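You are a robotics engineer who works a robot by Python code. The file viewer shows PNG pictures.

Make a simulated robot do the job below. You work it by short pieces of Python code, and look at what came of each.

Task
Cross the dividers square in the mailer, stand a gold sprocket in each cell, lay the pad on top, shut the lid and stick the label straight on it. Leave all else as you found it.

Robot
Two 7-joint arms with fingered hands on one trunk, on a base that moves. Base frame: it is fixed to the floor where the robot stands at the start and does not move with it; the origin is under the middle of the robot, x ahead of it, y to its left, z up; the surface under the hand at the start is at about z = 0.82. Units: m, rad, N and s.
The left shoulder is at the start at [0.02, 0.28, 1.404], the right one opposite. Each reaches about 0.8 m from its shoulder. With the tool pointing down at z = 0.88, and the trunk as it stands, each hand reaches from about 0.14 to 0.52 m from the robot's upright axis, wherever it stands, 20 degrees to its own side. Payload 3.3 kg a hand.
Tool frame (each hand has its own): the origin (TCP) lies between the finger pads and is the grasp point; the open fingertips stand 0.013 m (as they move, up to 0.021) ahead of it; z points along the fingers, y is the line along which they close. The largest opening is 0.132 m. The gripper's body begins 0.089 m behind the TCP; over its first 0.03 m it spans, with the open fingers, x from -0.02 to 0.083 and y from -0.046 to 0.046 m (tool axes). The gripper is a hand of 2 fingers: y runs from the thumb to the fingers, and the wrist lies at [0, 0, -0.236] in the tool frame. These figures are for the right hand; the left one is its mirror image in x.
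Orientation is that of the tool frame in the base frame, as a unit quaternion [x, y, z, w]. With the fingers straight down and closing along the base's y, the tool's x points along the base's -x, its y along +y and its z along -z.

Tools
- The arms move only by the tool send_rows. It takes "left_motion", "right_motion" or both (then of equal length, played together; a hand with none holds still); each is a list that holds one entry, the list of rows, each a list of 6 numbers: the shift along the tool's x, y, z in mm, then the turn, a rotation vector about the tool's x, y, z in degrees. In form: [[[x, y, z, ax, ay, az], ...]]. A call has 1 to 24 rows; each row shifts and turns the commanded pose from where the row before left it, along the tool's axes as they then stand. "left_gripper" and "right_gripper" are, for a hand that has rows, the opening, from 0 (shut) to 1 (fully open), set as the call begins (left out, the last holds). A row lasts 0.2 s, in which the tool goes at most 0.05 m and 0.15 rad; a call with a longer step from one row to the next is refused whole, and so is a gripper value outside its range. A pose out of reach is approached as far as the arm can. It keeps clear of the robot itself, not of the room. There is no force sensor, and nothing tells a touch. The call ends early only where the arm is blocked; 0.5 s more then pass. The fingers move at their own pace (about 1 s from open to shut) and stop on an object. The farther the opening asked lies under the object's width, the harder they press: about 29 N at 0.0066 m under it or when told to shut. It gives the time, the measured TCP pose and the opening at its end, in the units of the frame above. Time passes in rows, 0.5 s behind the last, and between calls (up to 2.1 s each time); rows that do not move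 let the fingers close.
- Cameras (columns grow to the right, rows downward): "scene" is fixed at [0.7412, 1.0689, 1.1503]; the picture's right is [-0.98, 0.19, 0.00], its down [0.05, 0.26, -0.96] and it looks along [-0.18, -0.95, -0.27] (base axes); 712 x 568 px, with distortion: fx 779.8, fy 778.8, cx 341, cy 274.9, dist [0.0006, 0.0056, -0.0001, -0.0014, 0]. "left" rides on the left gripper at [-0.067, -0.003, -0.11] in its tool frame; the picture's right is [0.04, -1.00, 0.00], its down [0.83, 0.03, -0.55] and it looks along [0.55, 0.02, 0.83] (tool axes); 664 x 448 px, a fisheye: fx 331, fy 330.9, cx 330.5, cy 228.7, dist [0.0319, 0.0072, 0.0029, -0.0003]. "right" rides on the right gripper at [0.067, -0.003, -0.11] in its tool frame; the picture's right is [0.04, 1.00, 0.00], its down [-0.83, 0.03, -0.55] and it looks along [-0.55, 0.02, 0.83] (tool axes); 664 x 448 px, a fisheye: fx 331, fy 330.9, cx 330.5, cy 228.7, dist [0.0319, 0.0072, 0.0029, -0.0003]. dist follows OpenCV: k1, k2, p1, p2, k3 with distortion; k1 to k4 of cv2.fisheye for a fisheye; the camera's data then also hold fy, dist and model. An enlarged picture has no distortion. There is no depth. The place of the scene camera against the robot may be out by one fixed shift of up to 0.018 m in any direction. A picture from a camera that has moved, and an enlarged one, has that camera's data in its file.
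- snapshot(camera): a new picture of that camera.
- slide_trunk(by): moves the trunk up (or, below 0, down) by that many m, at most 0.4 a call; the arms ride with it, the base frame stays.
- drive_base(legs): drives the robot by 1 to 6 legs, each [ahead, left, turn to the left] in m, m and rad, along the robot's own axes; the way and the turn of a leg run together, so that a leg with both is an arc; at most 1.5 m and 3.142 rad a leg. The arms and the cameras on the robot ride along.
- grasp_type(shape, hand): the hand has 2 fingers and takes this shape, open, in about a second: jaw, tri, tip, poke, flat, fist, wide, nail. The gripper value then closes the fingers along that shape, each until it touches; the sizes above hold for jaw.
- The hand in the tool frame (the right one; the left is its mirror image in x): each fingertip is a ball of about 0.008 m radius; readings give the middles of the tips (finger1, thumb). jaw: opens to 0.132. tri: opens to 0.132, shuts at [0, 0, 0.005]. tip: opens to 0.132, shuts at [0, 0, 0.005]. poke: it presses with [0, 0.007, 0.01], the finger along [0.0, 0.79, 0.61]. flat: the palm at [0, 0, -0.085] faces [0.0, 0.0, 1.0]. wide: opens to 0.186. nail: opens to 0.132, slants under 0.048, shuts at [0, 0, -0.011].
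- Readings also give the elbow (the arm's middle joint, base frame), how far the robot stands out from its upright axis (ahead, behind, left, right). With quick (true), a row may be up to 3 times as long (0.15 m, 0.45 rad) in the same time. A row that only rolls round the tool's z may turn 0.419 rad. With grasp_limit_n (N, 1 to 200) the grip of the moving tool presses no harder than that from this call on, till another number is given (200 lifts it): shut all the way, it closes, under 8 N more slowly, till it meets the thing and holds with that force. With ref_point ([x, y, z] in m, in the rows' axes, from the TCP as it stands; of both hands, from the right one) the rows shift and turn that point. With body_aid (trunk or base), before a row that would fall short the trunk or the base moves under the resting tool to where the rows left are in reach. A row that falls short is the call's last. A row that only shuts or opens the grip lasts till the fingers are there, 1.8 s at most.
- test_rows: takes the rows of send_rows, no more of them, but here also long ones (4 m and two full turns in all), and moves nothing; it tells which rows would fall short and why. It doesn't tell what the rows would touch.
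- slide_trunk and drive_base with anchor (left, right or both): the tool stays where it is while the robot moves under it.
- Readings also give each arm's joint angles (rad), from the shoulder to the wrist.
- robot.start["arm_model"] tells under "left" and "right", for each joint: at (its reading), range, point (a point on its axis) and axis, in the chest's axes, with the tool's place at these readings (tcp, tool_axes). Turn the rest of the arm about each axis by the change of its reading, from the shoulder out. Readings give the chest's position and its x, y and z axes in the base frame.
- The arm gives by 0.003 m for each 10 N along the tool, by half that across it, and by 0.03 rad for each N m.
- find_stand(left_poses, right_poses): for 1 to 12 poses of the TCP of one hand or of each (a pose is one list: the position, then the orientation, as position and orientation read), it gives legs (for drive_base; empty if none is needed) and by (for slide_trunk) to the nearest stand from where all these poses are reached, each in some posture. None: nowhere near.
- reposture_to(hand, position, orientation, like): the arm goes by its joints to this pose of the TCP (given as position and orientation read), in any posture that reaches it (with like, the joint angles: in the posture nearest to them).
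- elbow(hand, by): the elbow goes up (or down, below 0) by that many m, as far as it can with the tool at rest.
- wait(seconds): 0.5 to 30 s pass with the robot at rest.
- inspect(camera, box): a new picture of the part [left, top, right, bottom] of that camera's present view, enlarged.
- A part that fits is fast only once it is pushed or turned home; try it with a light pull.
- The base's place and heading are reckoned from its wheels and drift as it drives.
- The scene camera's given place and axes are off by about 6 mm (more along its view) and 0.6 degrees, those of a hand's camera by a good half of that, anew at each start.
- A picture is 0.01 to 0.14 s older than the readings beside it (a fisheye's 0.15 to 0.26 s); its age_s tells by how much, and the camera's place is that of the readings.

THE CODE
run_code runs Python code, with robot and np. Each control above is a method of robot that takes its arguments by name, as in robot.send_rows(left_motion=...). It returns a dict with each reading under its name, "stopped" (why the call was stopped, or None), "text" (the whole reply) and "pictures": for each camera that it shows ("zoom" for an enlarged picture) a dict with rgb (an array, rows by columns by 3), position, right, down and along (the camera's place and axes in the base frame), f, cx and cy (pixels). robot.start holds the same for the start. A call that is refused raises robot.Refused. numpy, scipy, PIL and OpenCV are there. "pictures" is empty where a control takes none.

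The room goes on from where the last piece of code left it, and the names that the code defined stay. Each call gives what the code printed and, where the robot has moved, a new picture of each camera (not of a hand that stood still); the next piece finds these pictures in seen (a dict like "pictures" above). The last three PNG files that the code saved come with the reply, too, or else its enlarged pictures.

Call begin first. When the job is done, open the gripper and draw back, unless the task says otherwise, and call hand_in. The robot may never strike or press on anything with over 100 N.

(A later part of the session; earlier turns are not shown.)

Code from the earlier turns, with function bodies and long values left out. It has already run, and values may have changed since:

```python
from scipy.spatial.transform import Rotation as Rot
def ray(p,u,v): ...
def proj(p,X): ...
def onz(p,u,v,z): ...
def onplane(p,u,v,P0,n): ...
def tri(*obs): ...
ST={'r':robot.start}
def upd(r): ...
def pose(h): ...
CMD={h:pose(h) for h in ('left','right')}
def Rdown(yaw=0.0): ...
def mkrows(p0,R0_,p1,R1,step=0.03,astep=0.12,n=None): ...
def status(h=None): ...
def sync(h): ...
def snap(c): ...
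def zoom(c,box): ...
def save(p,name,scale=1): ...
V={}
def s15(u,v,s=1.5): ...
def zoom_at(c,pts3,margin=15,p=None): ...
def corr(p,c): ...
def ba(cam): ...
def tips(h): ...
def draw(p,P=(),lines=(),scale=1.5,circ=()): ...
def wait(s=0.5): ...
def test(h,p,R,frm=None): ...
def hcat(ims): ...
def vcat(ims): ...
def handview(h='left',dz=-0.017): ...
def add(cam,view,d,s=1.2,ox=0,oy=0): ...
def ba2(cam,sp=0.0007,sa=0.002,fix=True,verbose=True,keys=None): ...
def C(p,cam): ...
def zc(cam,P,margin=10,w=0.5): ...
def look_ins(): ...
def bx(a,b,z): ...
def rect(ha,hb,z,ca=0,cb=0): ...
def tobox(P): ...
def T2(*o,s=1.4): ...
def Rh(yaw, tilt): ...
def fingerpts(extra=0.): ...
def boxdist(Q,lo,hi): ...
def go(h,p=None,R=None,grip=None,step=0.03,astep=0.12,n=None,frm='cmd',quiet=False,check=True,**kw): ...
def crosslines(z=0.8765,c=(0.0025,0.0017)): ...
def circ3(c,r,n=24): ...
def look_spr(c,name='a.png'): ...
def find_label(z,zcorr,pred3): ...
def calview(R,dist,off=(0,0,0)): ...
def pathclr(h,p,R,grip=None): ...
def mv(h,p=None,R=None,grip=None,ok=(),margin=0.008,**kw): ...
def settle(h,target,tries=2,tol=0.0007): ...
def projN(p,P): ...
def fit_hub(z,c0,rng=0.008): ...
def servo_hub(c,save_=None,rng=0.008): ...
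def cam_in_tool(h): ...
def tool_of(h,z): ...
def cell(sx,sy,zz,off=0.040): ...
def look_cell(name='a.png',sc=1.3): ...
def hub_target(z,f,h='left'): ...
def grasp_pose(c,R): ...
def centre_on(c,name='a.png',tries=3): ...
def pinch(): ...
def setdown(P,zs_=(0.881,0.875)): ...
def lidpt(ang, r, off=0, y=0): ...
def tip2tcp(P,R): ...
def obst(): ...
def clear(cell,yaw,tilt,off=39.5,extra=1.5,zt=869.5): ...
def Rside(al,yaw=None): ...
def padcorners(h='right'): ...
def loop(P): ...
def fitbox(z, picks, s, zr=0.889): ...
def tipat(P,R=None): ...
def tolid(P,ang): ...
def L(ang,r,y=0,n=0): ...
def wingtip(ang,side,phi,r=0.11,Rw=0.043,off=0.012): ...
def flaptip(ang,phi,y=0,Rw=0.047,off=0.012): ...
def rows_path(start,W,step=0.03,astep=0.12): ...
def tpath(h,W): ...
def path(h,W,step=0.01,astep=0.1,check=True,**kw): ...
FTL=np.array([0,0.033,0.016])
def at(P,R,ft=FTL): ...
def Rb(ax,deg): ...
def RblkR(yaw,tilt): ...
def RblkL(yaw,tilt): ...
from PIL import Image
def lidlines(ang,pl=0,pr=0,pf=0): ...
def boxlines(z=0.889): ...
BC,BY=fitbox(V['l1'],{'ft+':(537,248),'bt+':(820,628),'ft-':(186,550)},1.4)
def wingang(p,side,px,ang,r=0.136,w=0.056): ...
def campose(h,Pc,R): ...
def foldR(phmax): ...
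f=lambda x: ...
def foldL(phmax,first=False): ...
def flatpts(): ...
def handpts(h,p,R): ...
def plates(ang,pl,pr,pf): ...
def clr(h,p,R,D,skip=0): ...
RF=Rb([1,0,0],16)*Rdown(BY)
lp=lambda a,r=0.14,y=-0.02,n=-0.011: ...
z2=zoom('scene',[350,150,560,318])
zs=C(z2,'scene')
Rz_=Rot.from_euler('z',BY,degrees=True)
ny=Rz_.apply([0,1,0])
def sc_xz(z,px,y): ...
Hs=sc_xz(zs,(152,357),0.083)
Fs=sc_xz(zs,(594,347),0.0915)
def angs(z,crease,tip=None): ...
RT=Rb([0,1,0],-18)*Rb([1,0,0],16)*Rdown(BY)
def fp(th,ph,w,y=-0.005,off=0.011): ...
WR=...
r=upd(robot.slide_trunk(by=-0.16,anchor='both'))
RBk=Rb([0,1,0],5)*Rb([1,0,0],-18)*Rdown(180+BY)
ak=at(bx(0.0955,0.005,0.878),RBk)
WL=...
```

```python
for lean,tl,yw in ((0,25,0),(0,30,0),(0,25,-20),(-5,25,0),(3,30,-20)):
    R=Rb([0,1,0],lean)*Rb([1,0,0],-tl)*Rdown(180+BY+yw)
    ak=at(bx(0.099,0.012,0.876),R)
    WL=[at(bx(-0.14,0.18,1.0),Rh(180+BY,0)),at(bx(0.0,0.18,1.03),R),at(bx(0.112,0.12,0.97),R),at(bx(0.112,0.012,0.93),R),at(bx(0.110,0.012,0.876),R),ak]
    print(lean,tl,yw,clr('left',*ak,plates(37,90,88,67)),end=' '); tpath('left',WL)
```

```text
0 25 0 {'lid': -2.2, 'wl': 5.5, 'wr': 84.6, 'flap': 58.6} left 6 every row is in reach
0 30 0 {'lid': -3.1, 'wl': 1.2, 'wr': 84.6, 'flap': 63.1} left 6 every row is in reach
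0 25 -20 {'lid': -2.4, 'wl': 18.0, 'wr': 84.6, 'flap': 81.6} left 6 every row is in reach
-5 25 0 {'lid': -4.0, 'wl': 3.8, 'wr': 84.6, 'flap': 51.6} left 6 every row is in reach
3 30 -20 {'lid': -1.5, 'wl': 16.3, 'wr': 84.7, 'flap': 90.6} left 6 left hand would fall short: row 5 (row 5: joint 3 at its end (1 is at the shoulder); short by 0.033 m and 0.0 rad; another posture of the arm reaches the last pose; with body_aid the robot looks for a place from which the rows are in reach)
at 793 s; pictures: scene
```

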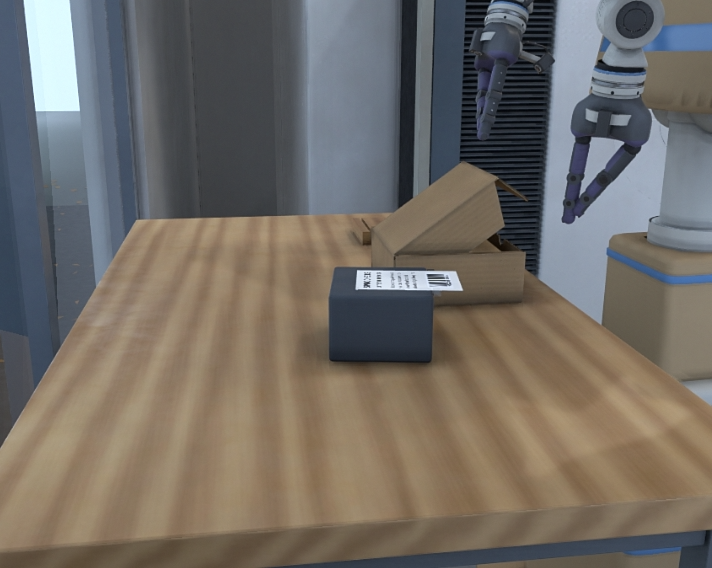

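```python
RBk=Rb([1,0,0],-25)*Rdown(180+BY-20)
ak=at(bx(0.101,0.012,0.878),RBk)
WL=[at(bx(-0.15,0.18,1.0),Rh(180+BY,0)),at(bx(0.0,0.18,1.03),RBk),at(bx(0.112,0.12,0.98),RBk),at(bx(0.112,0.012,0.93),RBk),at(bx(0.110,0.012,0.878),RBk),ak]
from scipy.spatial.transform import Slerp
def pclr(h,W,D,skip=0):
    out={}; p0,R0=CMD[h]
    for p,R in W:
        sl=Slerp([0,1],Rot.concatenate([R0,R]))
        for t in np.linspace(0,1,8):
            for k,v in clr(h,p0+(p-p0)*t,sl(t),D,skip).items(): out[k]=min(out.get(k,1e9),v)
        p0,R0=p,R
    return out
print(pclr('left',WL[:-1],plates(37,90,88,69)))
path('left',WL[:4],step=0.025); path('left',WL[4:],step=0.01)
wait(0.5)
z2=zoom('scene',[330,150,540,318]); Image.fromarray(z2['rgb']).save('a.png')
```

```text
{'lid': 8.7, 'wl': 28.3, 'wr': 85.2, 'flap': 41.0}
left 4 every row is in reach
left p [0.525  0.089  0.9292] err mm [-1.5  1.7 -2.6] aerr [ 0.6 -0.2 -0. ] open 0.0001 t 799.8 stopped None
left 2 every row is in reach
left p [0.5152 0.0888 0.8768] err mm [-0.4  0.7 -3. ] aerr [ 0.6 -0.2  0.1] open 0.0001 t 801.7 stopped None
at 802 s; pictures: scene, left, a.png
```

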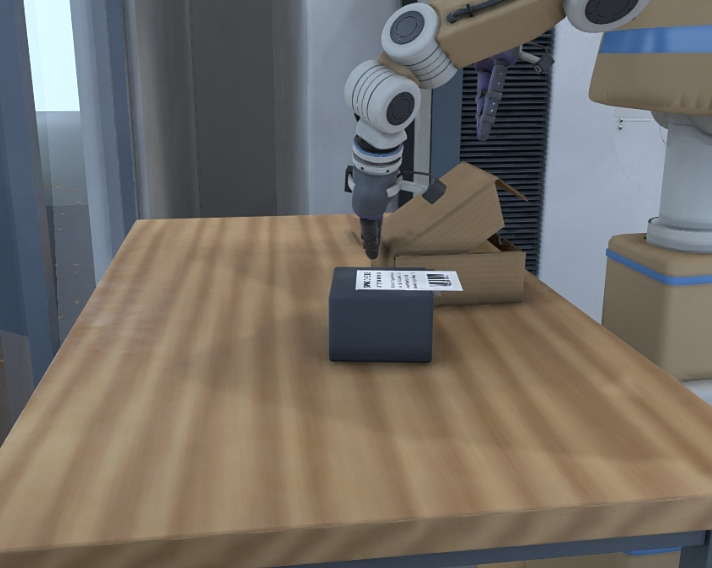

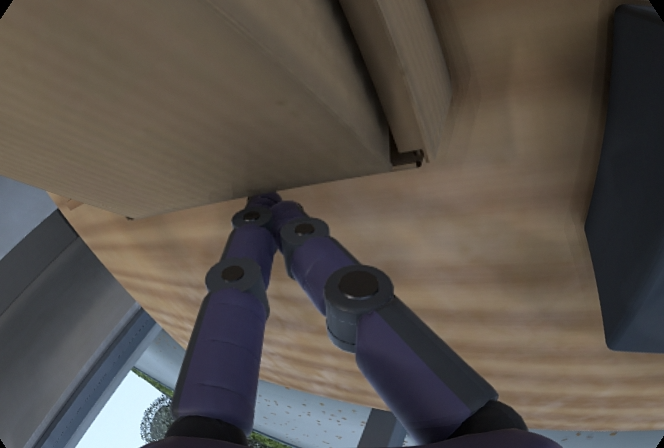

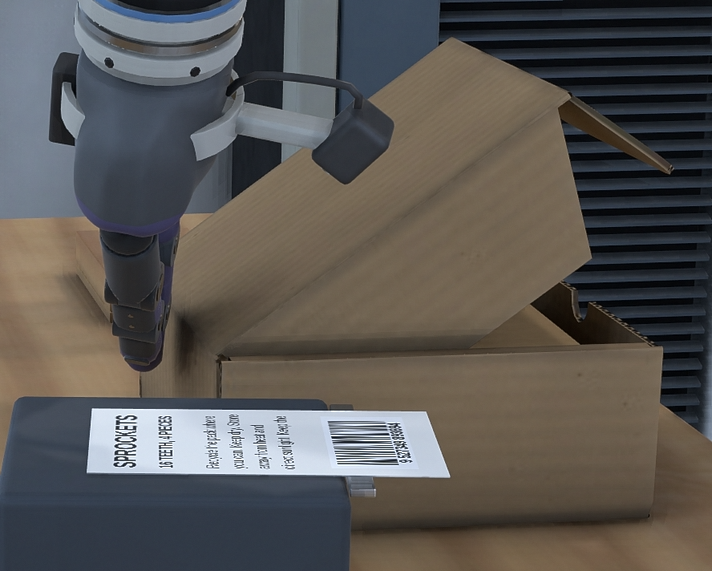

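```python
path('left',[at(bx(0.0955,0.012,0.878),RBk)],step=0.003)
path('right',[at(bx(-0.095,-0.01,1.01),RT),fp(36,69,0.04,off=0.022)],step=0.012)
wait(0.5)
z1=zoom('scene',[420,150,560,262]); Image.fromarray(z1['rgb']).save('a.png')
path('right',[fp(35,69,0.04),fp(31,80,0.037),fp(27,95,0.035)],step=0.005)
wait(0.5)
z2=zoom('scene',[350,150,560,318]); Image.fromarray(z2['rgb']).save('b.png')
```

```text
left 1 every row is in reach
left p [0.5117 0.091  0.8768] err mm [ 1.6  2.5 -3. ] aerr [ 0.5 -0.1  0. ] open 0.0001 t 803.1 stopped None
right 2 every row is in reach
right p [0.3058 0.0155 0.9912] err mm [-0.5 -1.8 -0.5] aerr [-0.  -0.2  0.3] open 0.0 t 805.3 stopped None
right 3 every row is in reach
right p [0.3135 0.0163 0.9444] err mm [-1.2 -0.4 -0.6] aerr [ 0.1 -0.3  0.3] open 0.0 t 808.3 stopped None
at 809 s; pictures: scene, right, left, a.png, b.png
```

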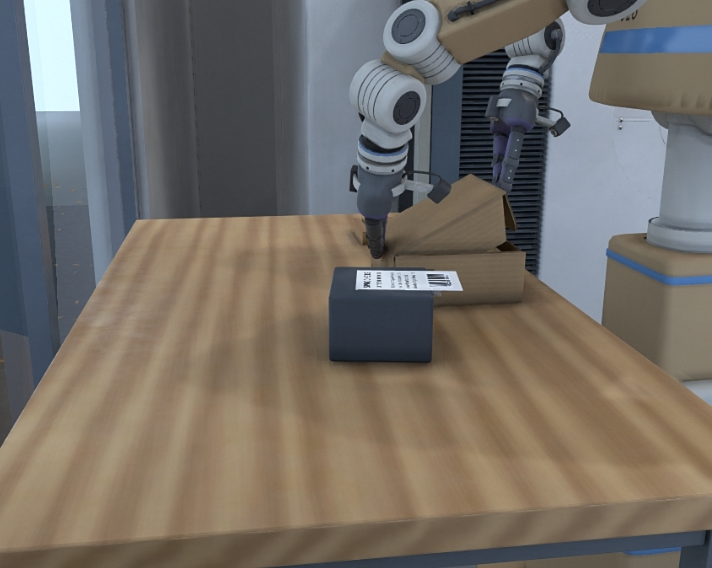

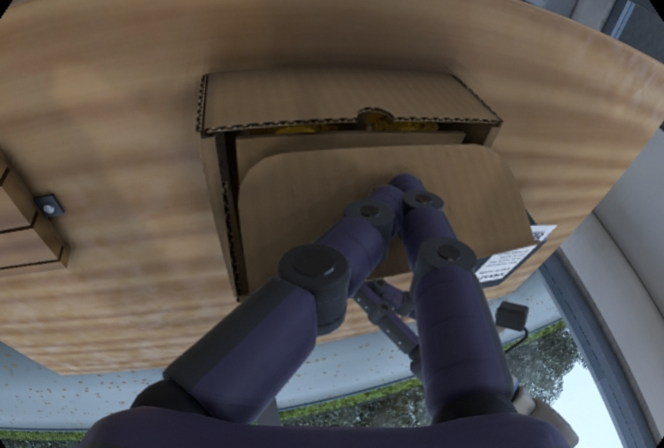

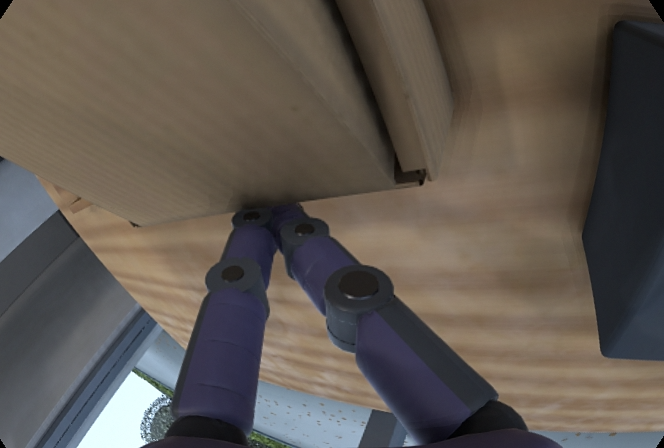

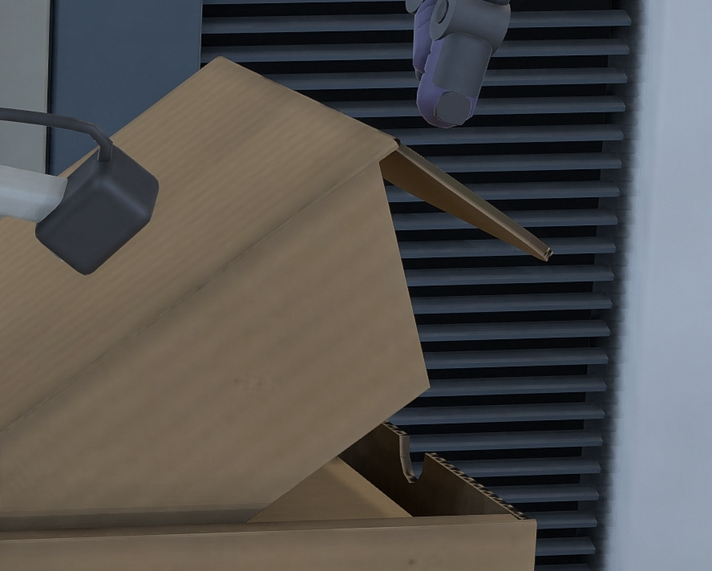

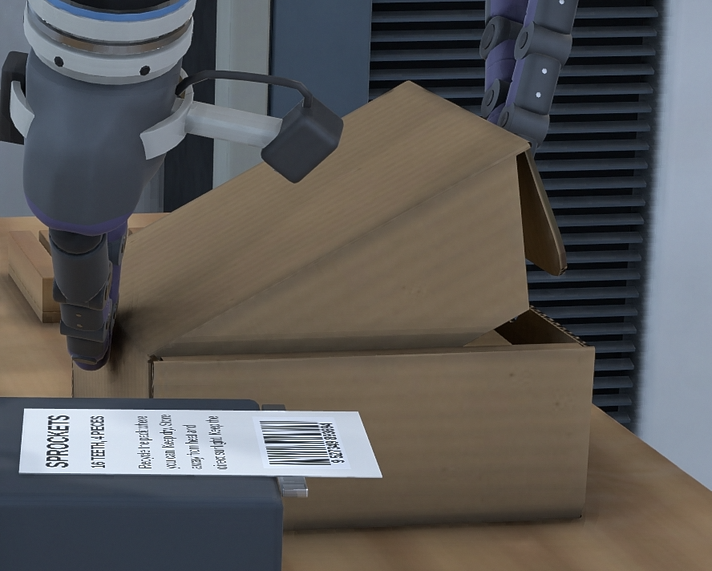

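```python
zs=C(z2,'scene'); print(angs(zs,(529,149),(563,273)), sc_xz(zs,(566,272),0.058)-Fs)
path('right',[fp(24,100,0.034),fp(21.5,102,0.0335)],step=0.003)
wait(0.5)
z2=zoom('scene',[450,170,560,258]); zs=C(z2,'scene'); Image.fromarray(z2['rgb']).save('b.png')
z=zc('right',[bx(a_,b,z_) for a_ in (-0.09,-0.06) for b in (-0.09,0.09) for z_ in (0.87,0.9)],w=0); V['r4']=z
draw(z,scale=1.4).save('a.png'); print(tobox(tips('right')[0]))
```

```text
[28.238  0.162 93.654  0.059] [0.001  0.0222]
right 2 every row is in reach
right p [0.3141 0.0157 0.9262] err mm [-0.8 -1.  -1.7] aerr [ 0.1 -0.2  0.5] open 0.0 t 810.5 stopped None
[-0.0821 -0.0049  0.9199]
at 811 s; pictures: scene, right, b.png, a.png
```

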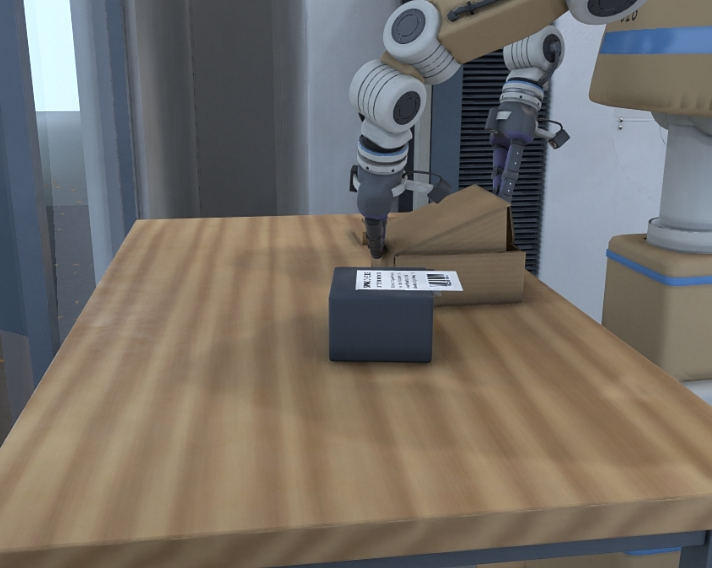

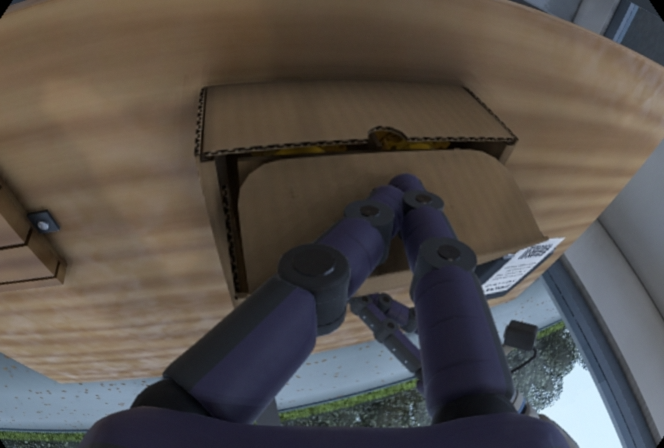

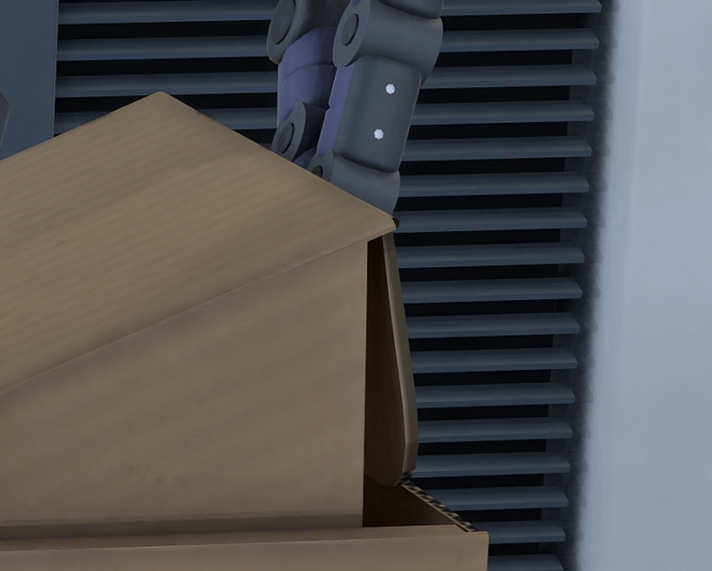

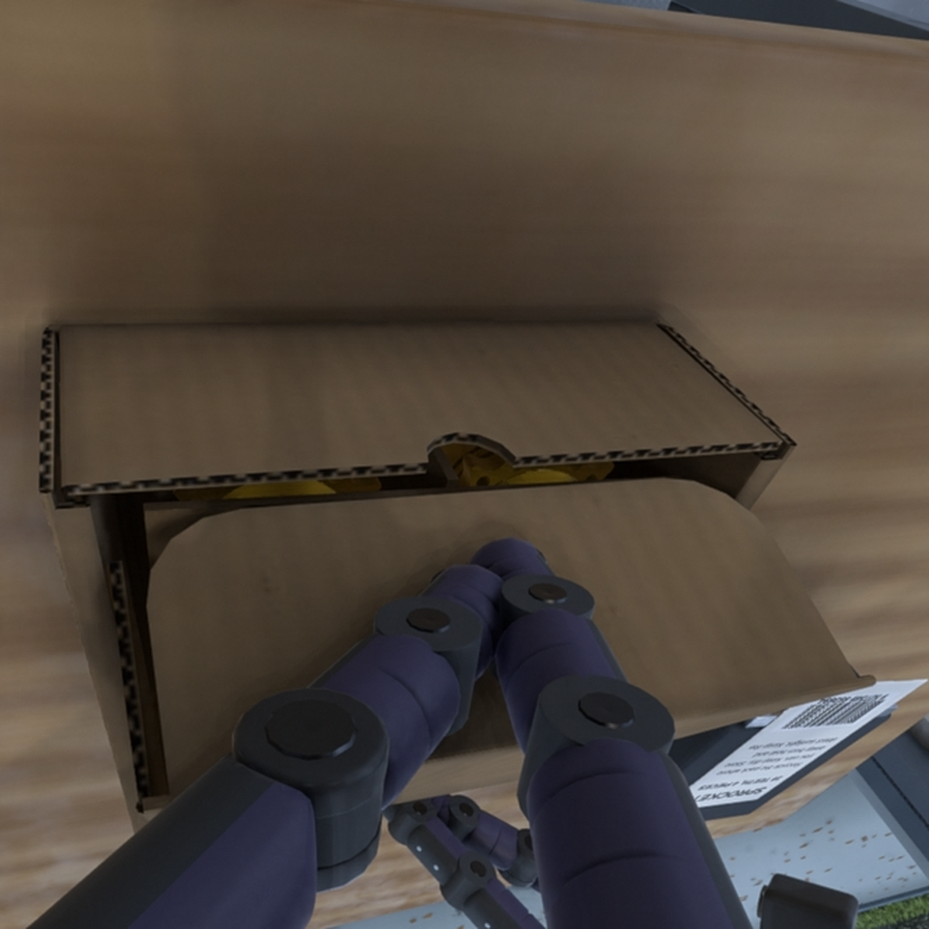

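```python
Fs2=sc_xz(zs,(488,532),0.0915); print('Fs',Fs2,'wall inner top',sc_xz(zs,(468,531),0.084)-Fs2)
for yy in (0.05,0.058): print('tip outer',sc_xz(zs,(411,478),yy)-Fs2)
print(angs(zs,(394,224),(406,480)))
z=V['r4']
wall=tobox(onz(z,*s15(380,478,1.4),0.889)); print('wall inner',wall)
for zz in (0.892,0.895,0.898): print(zz,tobox(onz(z,*s15(380,498,1.4),zz)))
print('pad front',tobox(onz(z,*s15(146,503,1.4),0.881)))
```

```text
Fs [-0.0875  0.9091] wall inner top [ 0.0014 -0.0016]
tip outer [0.002  0.0015]
tip outer [0.0049 0.0035]
[22.683  0.163 99.359  0.06 ]
wall inner [-0.0857 -0.0241  0.889 ]
0.892 [-0.0824 -0.0244  0.892 ]
0.895 [-0.0849 -0.0257  0.895 ]
0.898 [-0.0874 -0.0271  0.898 ]
pad front [-0.0761 -0.0764  0.881 ]
at 811 s; pictures: none, as the robot has not moved
```

```python
P=tobox(CMD['right'][0]+RT.apply(FTL)); print(P)
W=[at(bx(P[0]+0.0008,P[1],P[2]-0.002),RT),at(bx(P[0]+0.0003,P[1],P[2]-0.007),RT),at(bx(P[0]-0.0012,P[1],P[2]-0.012),RT)]
path('right',W,step=0.002)
wait(0.5)
z2=zoom('scene',[450,170,560,258]); zs=C(z2,'scene'); Image.fromarray(z2['rgb']).save('b.png')
z=zc('right',[bx(a_,b,z_) for a_ in (-0.09,-0.06) for b in (-0.09,0.09) for z_ in (0.87,0.9)],w=0); V['r4']=z
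draw(z,scale=1.4).save('a.png'); print(tobox(tips('right')[0]))
```

```text
[-0.0809 -0.005   0.9217]
right 3 every row is in reach
right p [0.3133 0.0174 0.9157] err mm [-0.4  0.7 -0.2] aerr [ 0.1 -0.2  0.5] open 0.0 t 812.9 stopped None
[-0.0829 -0.0033  0.9095]
at 813 s; pictures: scene, right, b.png, a.png
```

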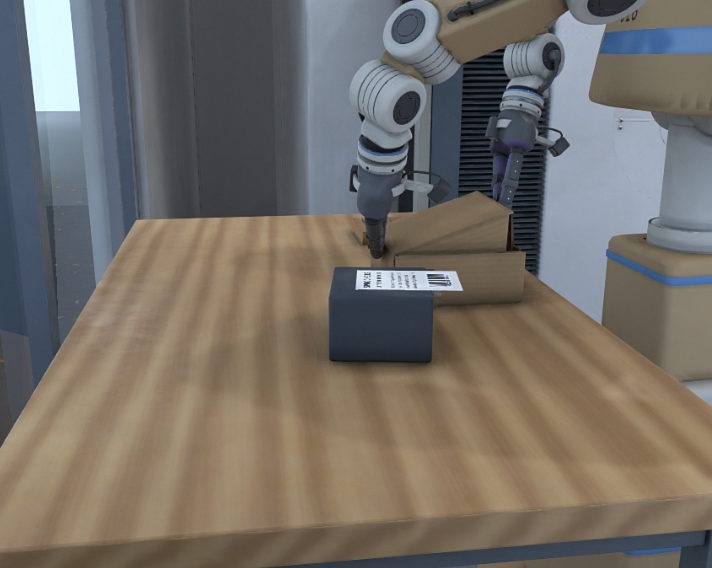

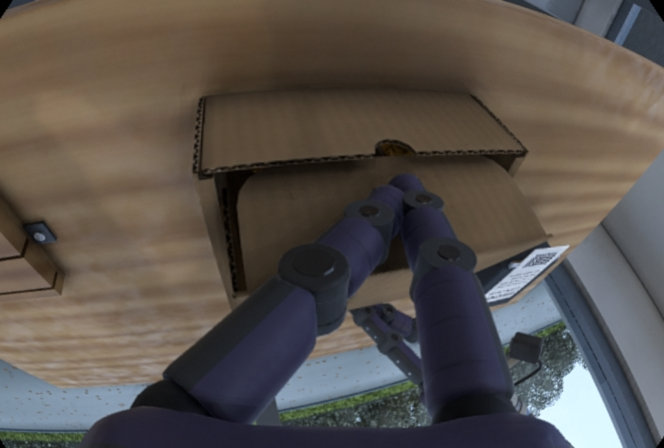

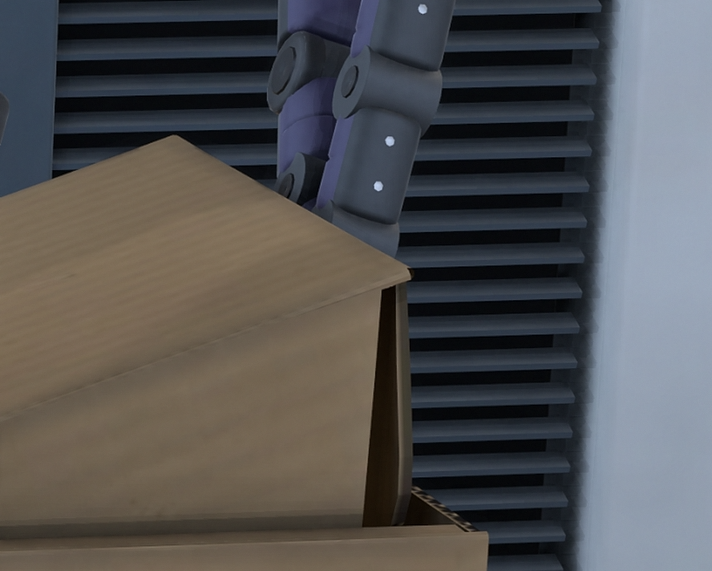

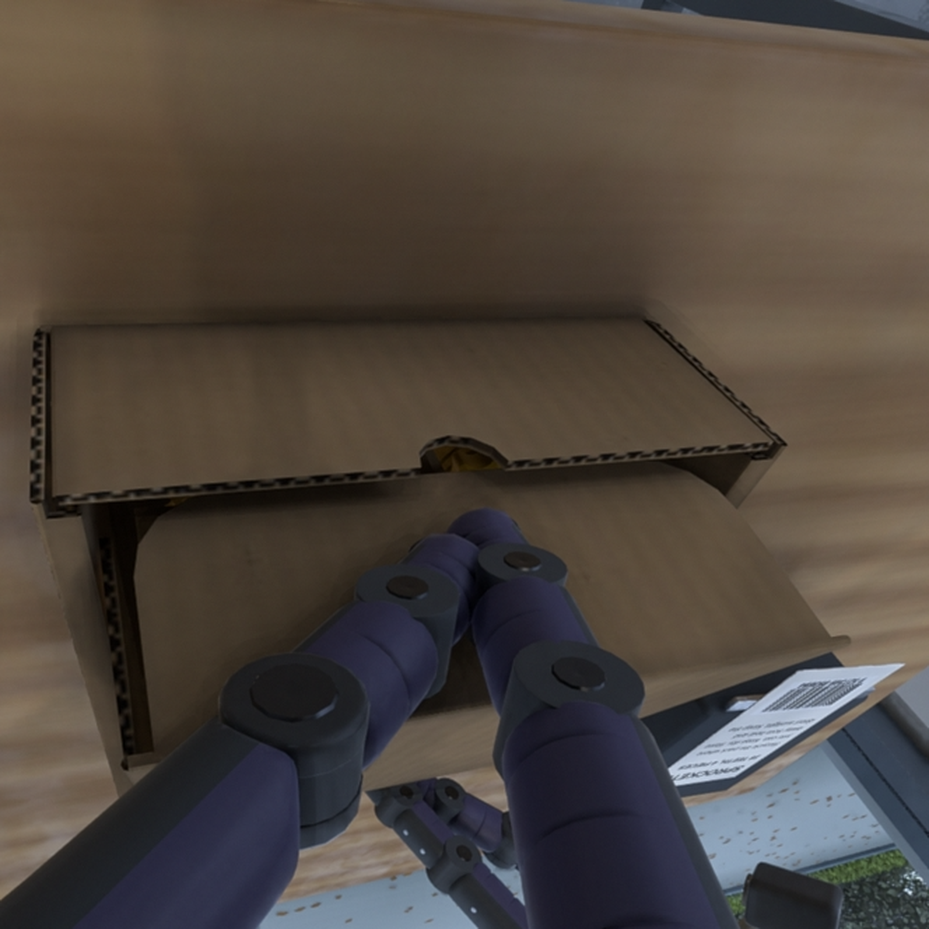

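```python
P=tobox(CMD['right'][0]+RT.apply(FTL)); print(P)
W=[at(bx(P[0]-0.0018,P[1],P[2]-0.001),RT),at(bx(P[0]-0.003,P[1],P[2]-0.005),RT),at(bx(P[0]-0.0042,P[1],P[2]-0.0105),RT)]
path('right',W,step=0.002)
wait(0.5)
z2=zoom('scene',[450,170,560,258]); zs=C(z2,'scene'); Image.fromarray(z2['rgb']).save('b.png')
z=zc('right',[bx(a_,b,z_) for a_ in (-0.09,-0.06) for b in (-0.09,0.09) for z_ in (0.87,0.9)],w=0); V['r4']=z
draw(z,scale=1.4).save('a.png'); print(tobox(tips('right')[0]))
```

```text
[-0.0821 -0.005   0.9097]
right 3 every row is in reach
right p [0.3092 0.0176 0.9044] err mm [-0.3  0.5 -1. ] aerr [ 0.1 -0.3  0.4] open 0.0 t 815.5 stopped None
[-0.0869 -0.0034  0.8983]
at 816 s; pictures: scene, right, b.png, a.png
```

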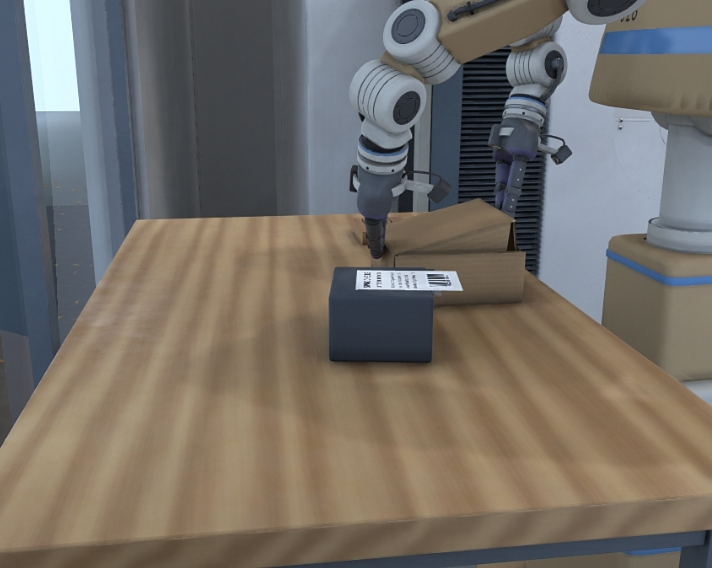

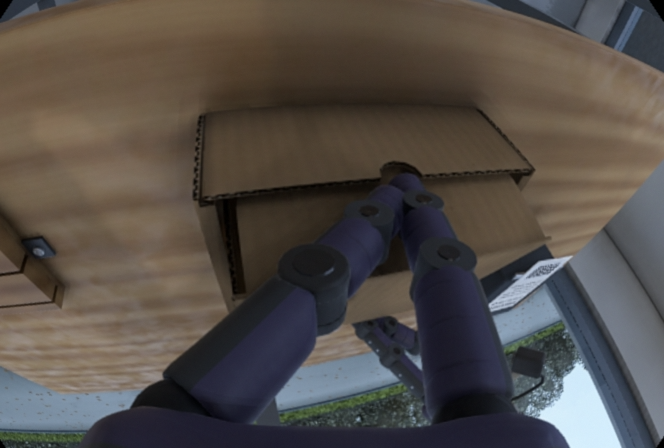

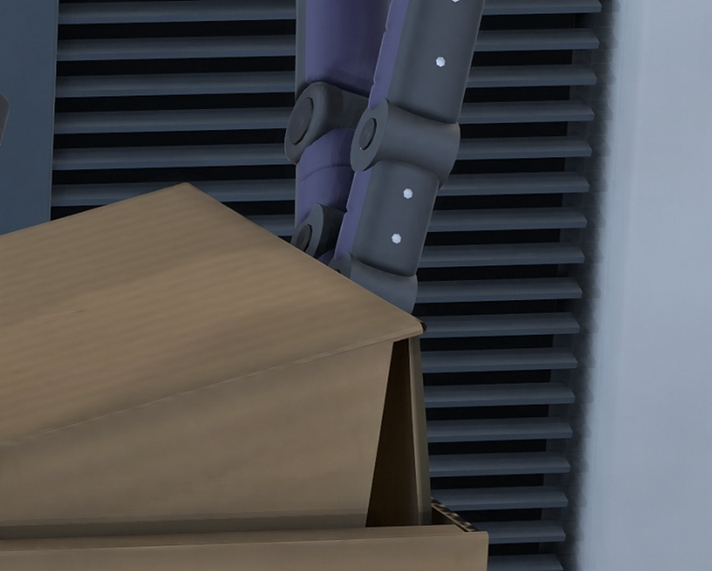

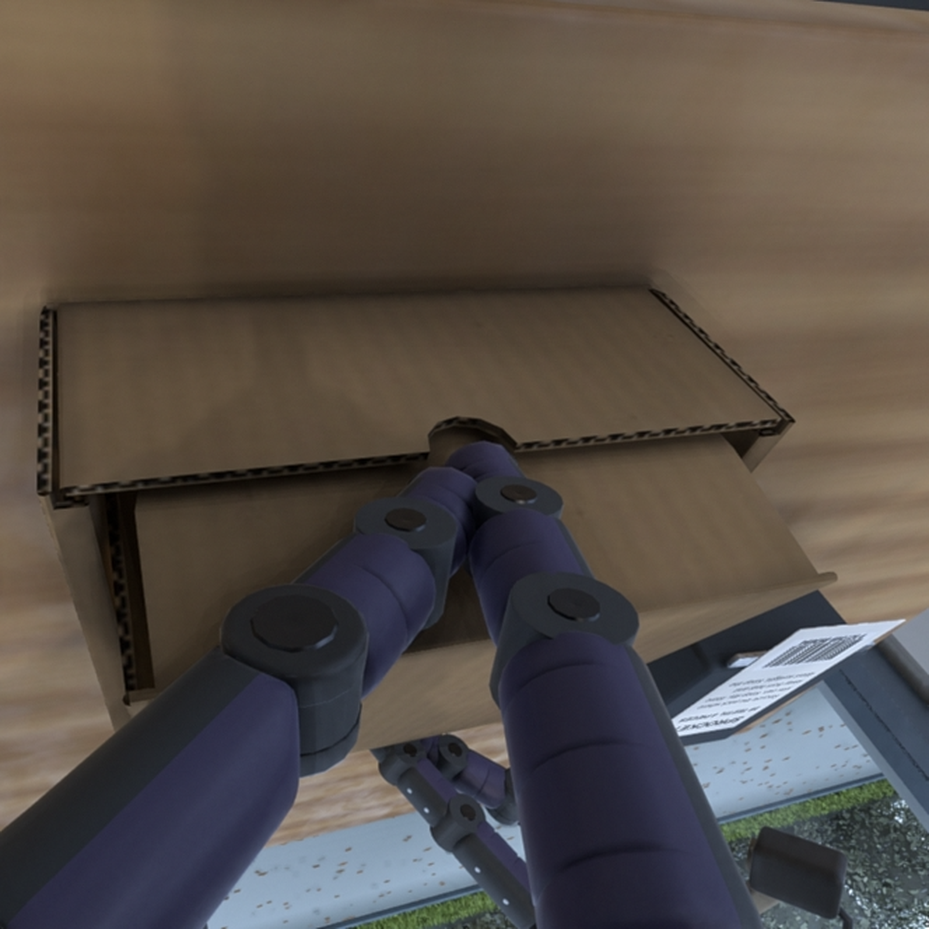

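```python
P=tobox(CMD['right'][0]+RT.apply(FTL))
path('right',[at(bx(P[0]-0.005,P[1],P[2]+0.0005),RT)],step=0.001)
wait(1.0)
z2=zoom('scene',[450,170,560,258]); Image.fromarray(z2['rgb']).save('b.png')
```

```text
right 1 every row is in reach
right p [0.3051 0.018  0.9041] err mm [ 0.6  0.6 -1.8] aerr [ 0.1 -0.3  0.4] open 0.0 t 817.6 stopped None
at 819 s; pictures: scene, right, b.png
```

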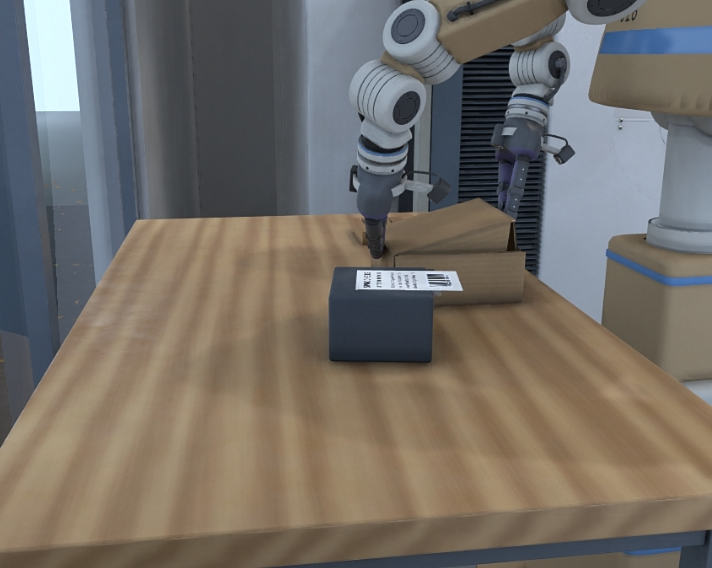

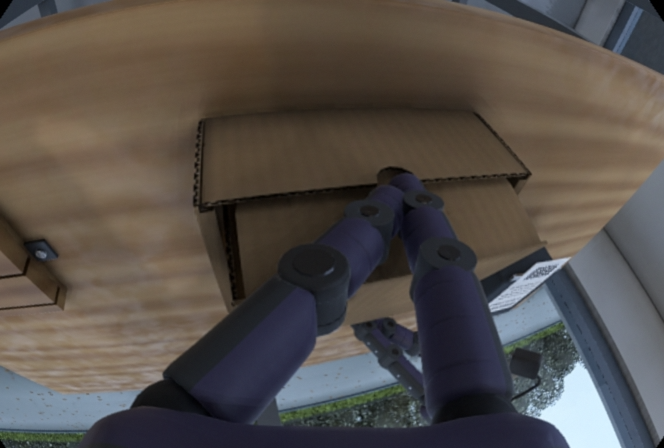

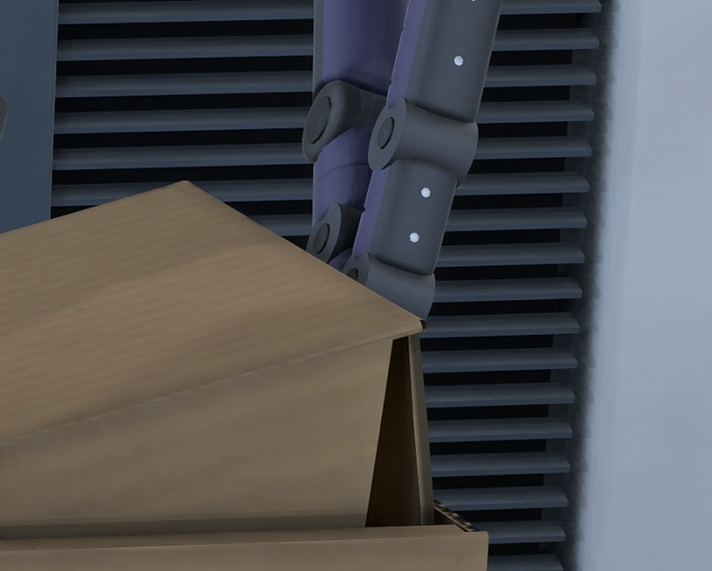

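```python
P=tobox(CMD['right'][0]+RT.apply(FTL))
path('right',[at(bx(-0.10,-0.005,0.91),RT),at(bx(-0.10,-0.01,0.96),RT),at(bx(-0.056,-0.01,0.96),RF)],step=0.015)
path('right',[at(bx(-0.056,-0.01,0.938),RF),at(bx(-0.058,-0.01,0.918),RF)],step=0.004)
wait(0.5); print(tobox(tips('right')[0]))
z1=zoom('scene',[450,190,560,278]); Image.fromarray(z1['rgb']).save('a.png')
path('right',[at(bx(-0.059,-0.01,0.906),RF)],step=0.003)
wait(0.5); print(tobox(tips('right')[0]))
z2=zoom('scene',[450,190,560,278]); Image.fromarray(z2['rgb']).save('b.png')
```

```text
right 3 every row is in reach
right p [0.3421 0.0111 0.9648] err mm [ 0.8  1.4 -1.8] aerr [ 0.3 -0.4  0.3] open 0.0 t 820.9 stopped None
right 2 every row is in reach
right p [0.3391 0.0111 0.9254] err mm [-0.2  1.3  0.8] aerr [ 0.3 -0.3  0.3] open 0.0 t 823.6 stopped None
[-0.0585 -0.0077  0.9191]
right 1 every row is in reach
right p [0.3389 0.0103 0.9124] err mm [ 0.6  0.4 -0.2] aerr [ 0.3 -0.3  0.3] open 0.0 t 825.5 stopped None
[-0.0589 -0.0085  0.906 ]
at 826 s; pictures: scene, right, a.png, b.png
```

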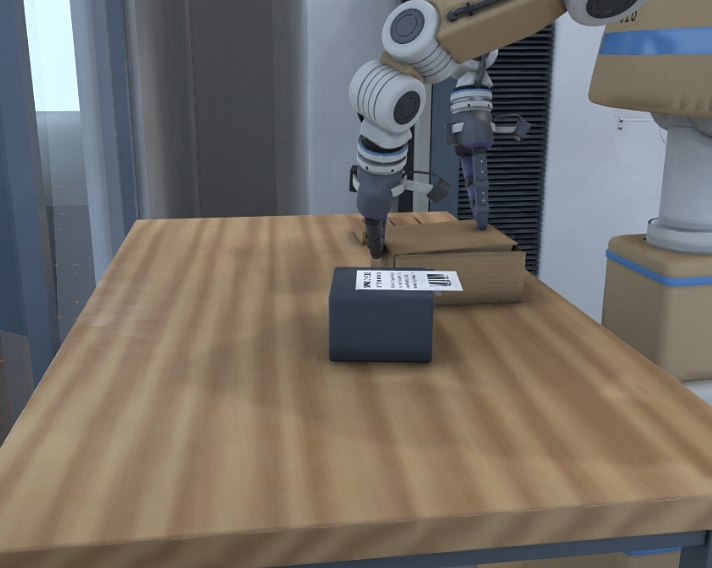

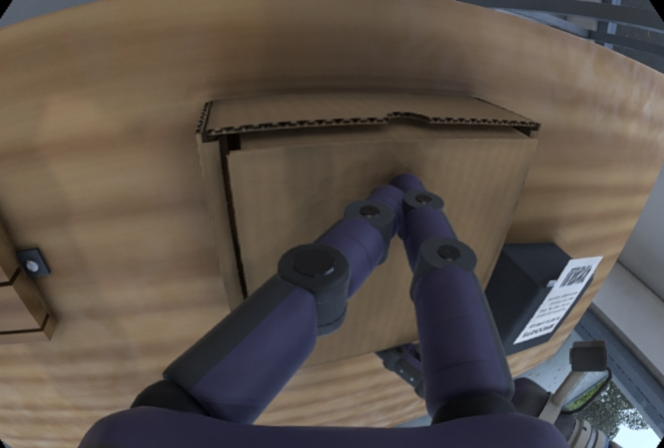

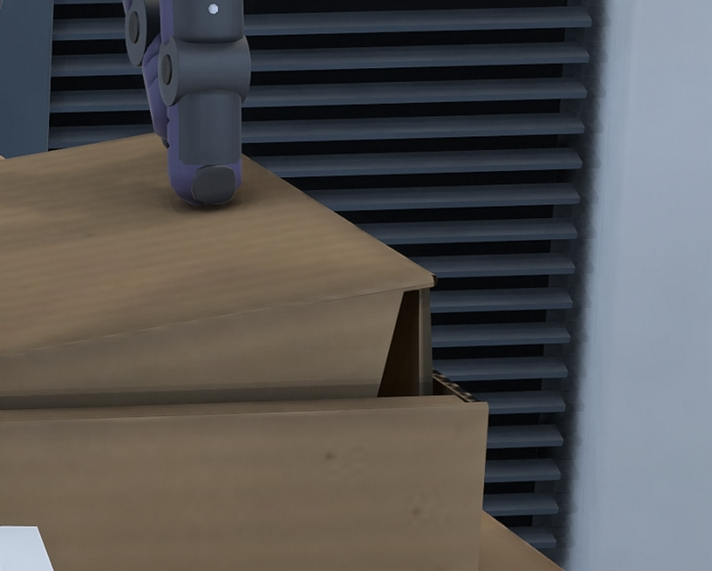

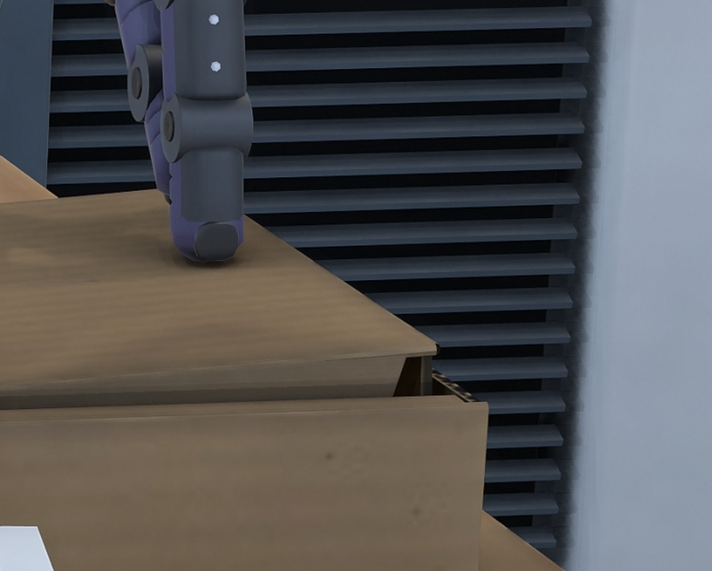

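```python
ims=[]
for zz in (0.902,0.899,0.896,0.893):
    go('right',*at(bx(-0.059,-0.01,zz),RF),n=2,quiet=True); wait(0.5)
    t=tobox(tips('right')[0]); print(zz,t.round(4),ST['r']['right_fingertips'][0])
    z2=zoom('scene',[480,225,540,273]); ims.append(Image.fromarray(z2['rgb']).resize((474,380)))
    if t[2]-zz>0.003: break
im=Image.new('RGB',(948,760))
for i,x in enumerate(ims): im.paste(x,((i%2)*474,(i//2)*380))
im.save('a.png')
```

```text
0.902 [-0.0578 -0.0078  0.9029] [0.0002, 0.033, 0.0163]
0.899 [-0.0584 -0.0087  0.8994] [0.0002, 0.033, 0.0163]
0.896 [-0.0587 -0.0087  0.8954] [0.0002, 0.033, 0.0163]
0.893 [-0.0587 -0.0089  0.8937] [0.0002, 0.033, 0.0163]
at 831 s; pictures: scene, right, a.png
```

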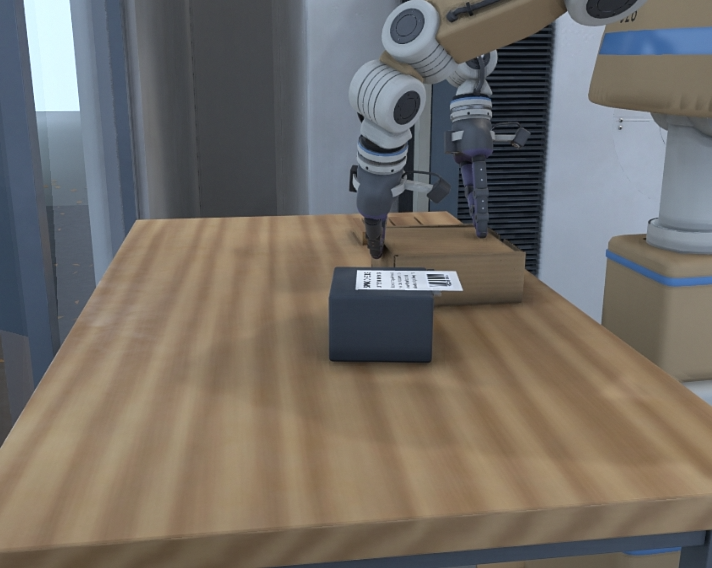

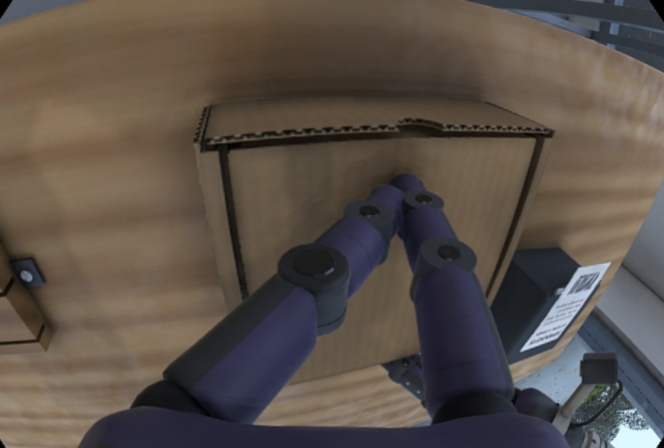

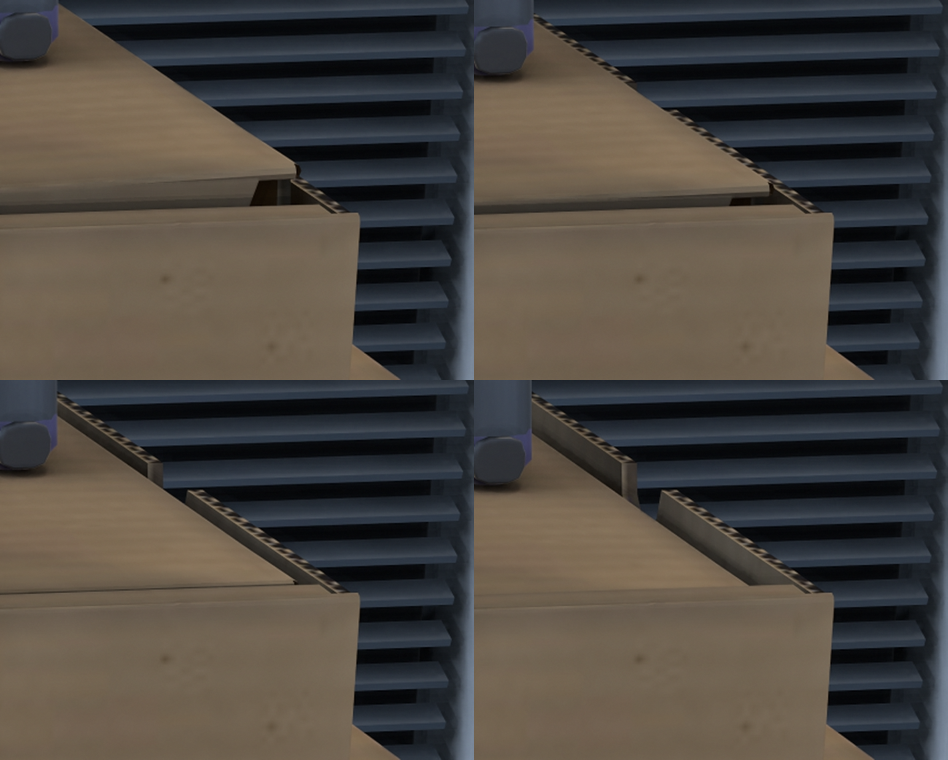

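```python
wait(1.5)
path('right',[at(bx(-0.059,-0.01,0.905),RF)],step=0.003); path('right',[at(bx(-0.059,-0.02,0.96),RF)],step=0.015)
ims=[]
for w_ in (0.5,4):
    wait(w_); z2=zoom('scene',[480,225,540,273]); ims.append(Image.fromarray(z2['rgb']).resize((474,380)))
im=Image.new('RGB',(948,380))
for i,x in enumerate(ims): im.paste(x,((i%2)*474,(i//2)*380))
im.save('a.png')
z2=zoom('scene',[350,170,560,338]); Image.fromarray(z2['rgb']).save('b.png')
```

```text
right 1 every row is in reach
right p [0.3398 0.0113 0.911 ] err mm [ 1.5  1.4 -0.6] aerr [ 0.3 -0.4  0.3] open 0.0 t 833.6 stopped None
right 1 every row is in reach
right p [0.3373 0.0012 0.9656] err mm [-0.3  1.3 -1. ] aerr [ 0.3 -0.4  0.3] open 0.0 t 834.9 stopped None
at 839 s; pictures: scene, right, a.png, b.png
```

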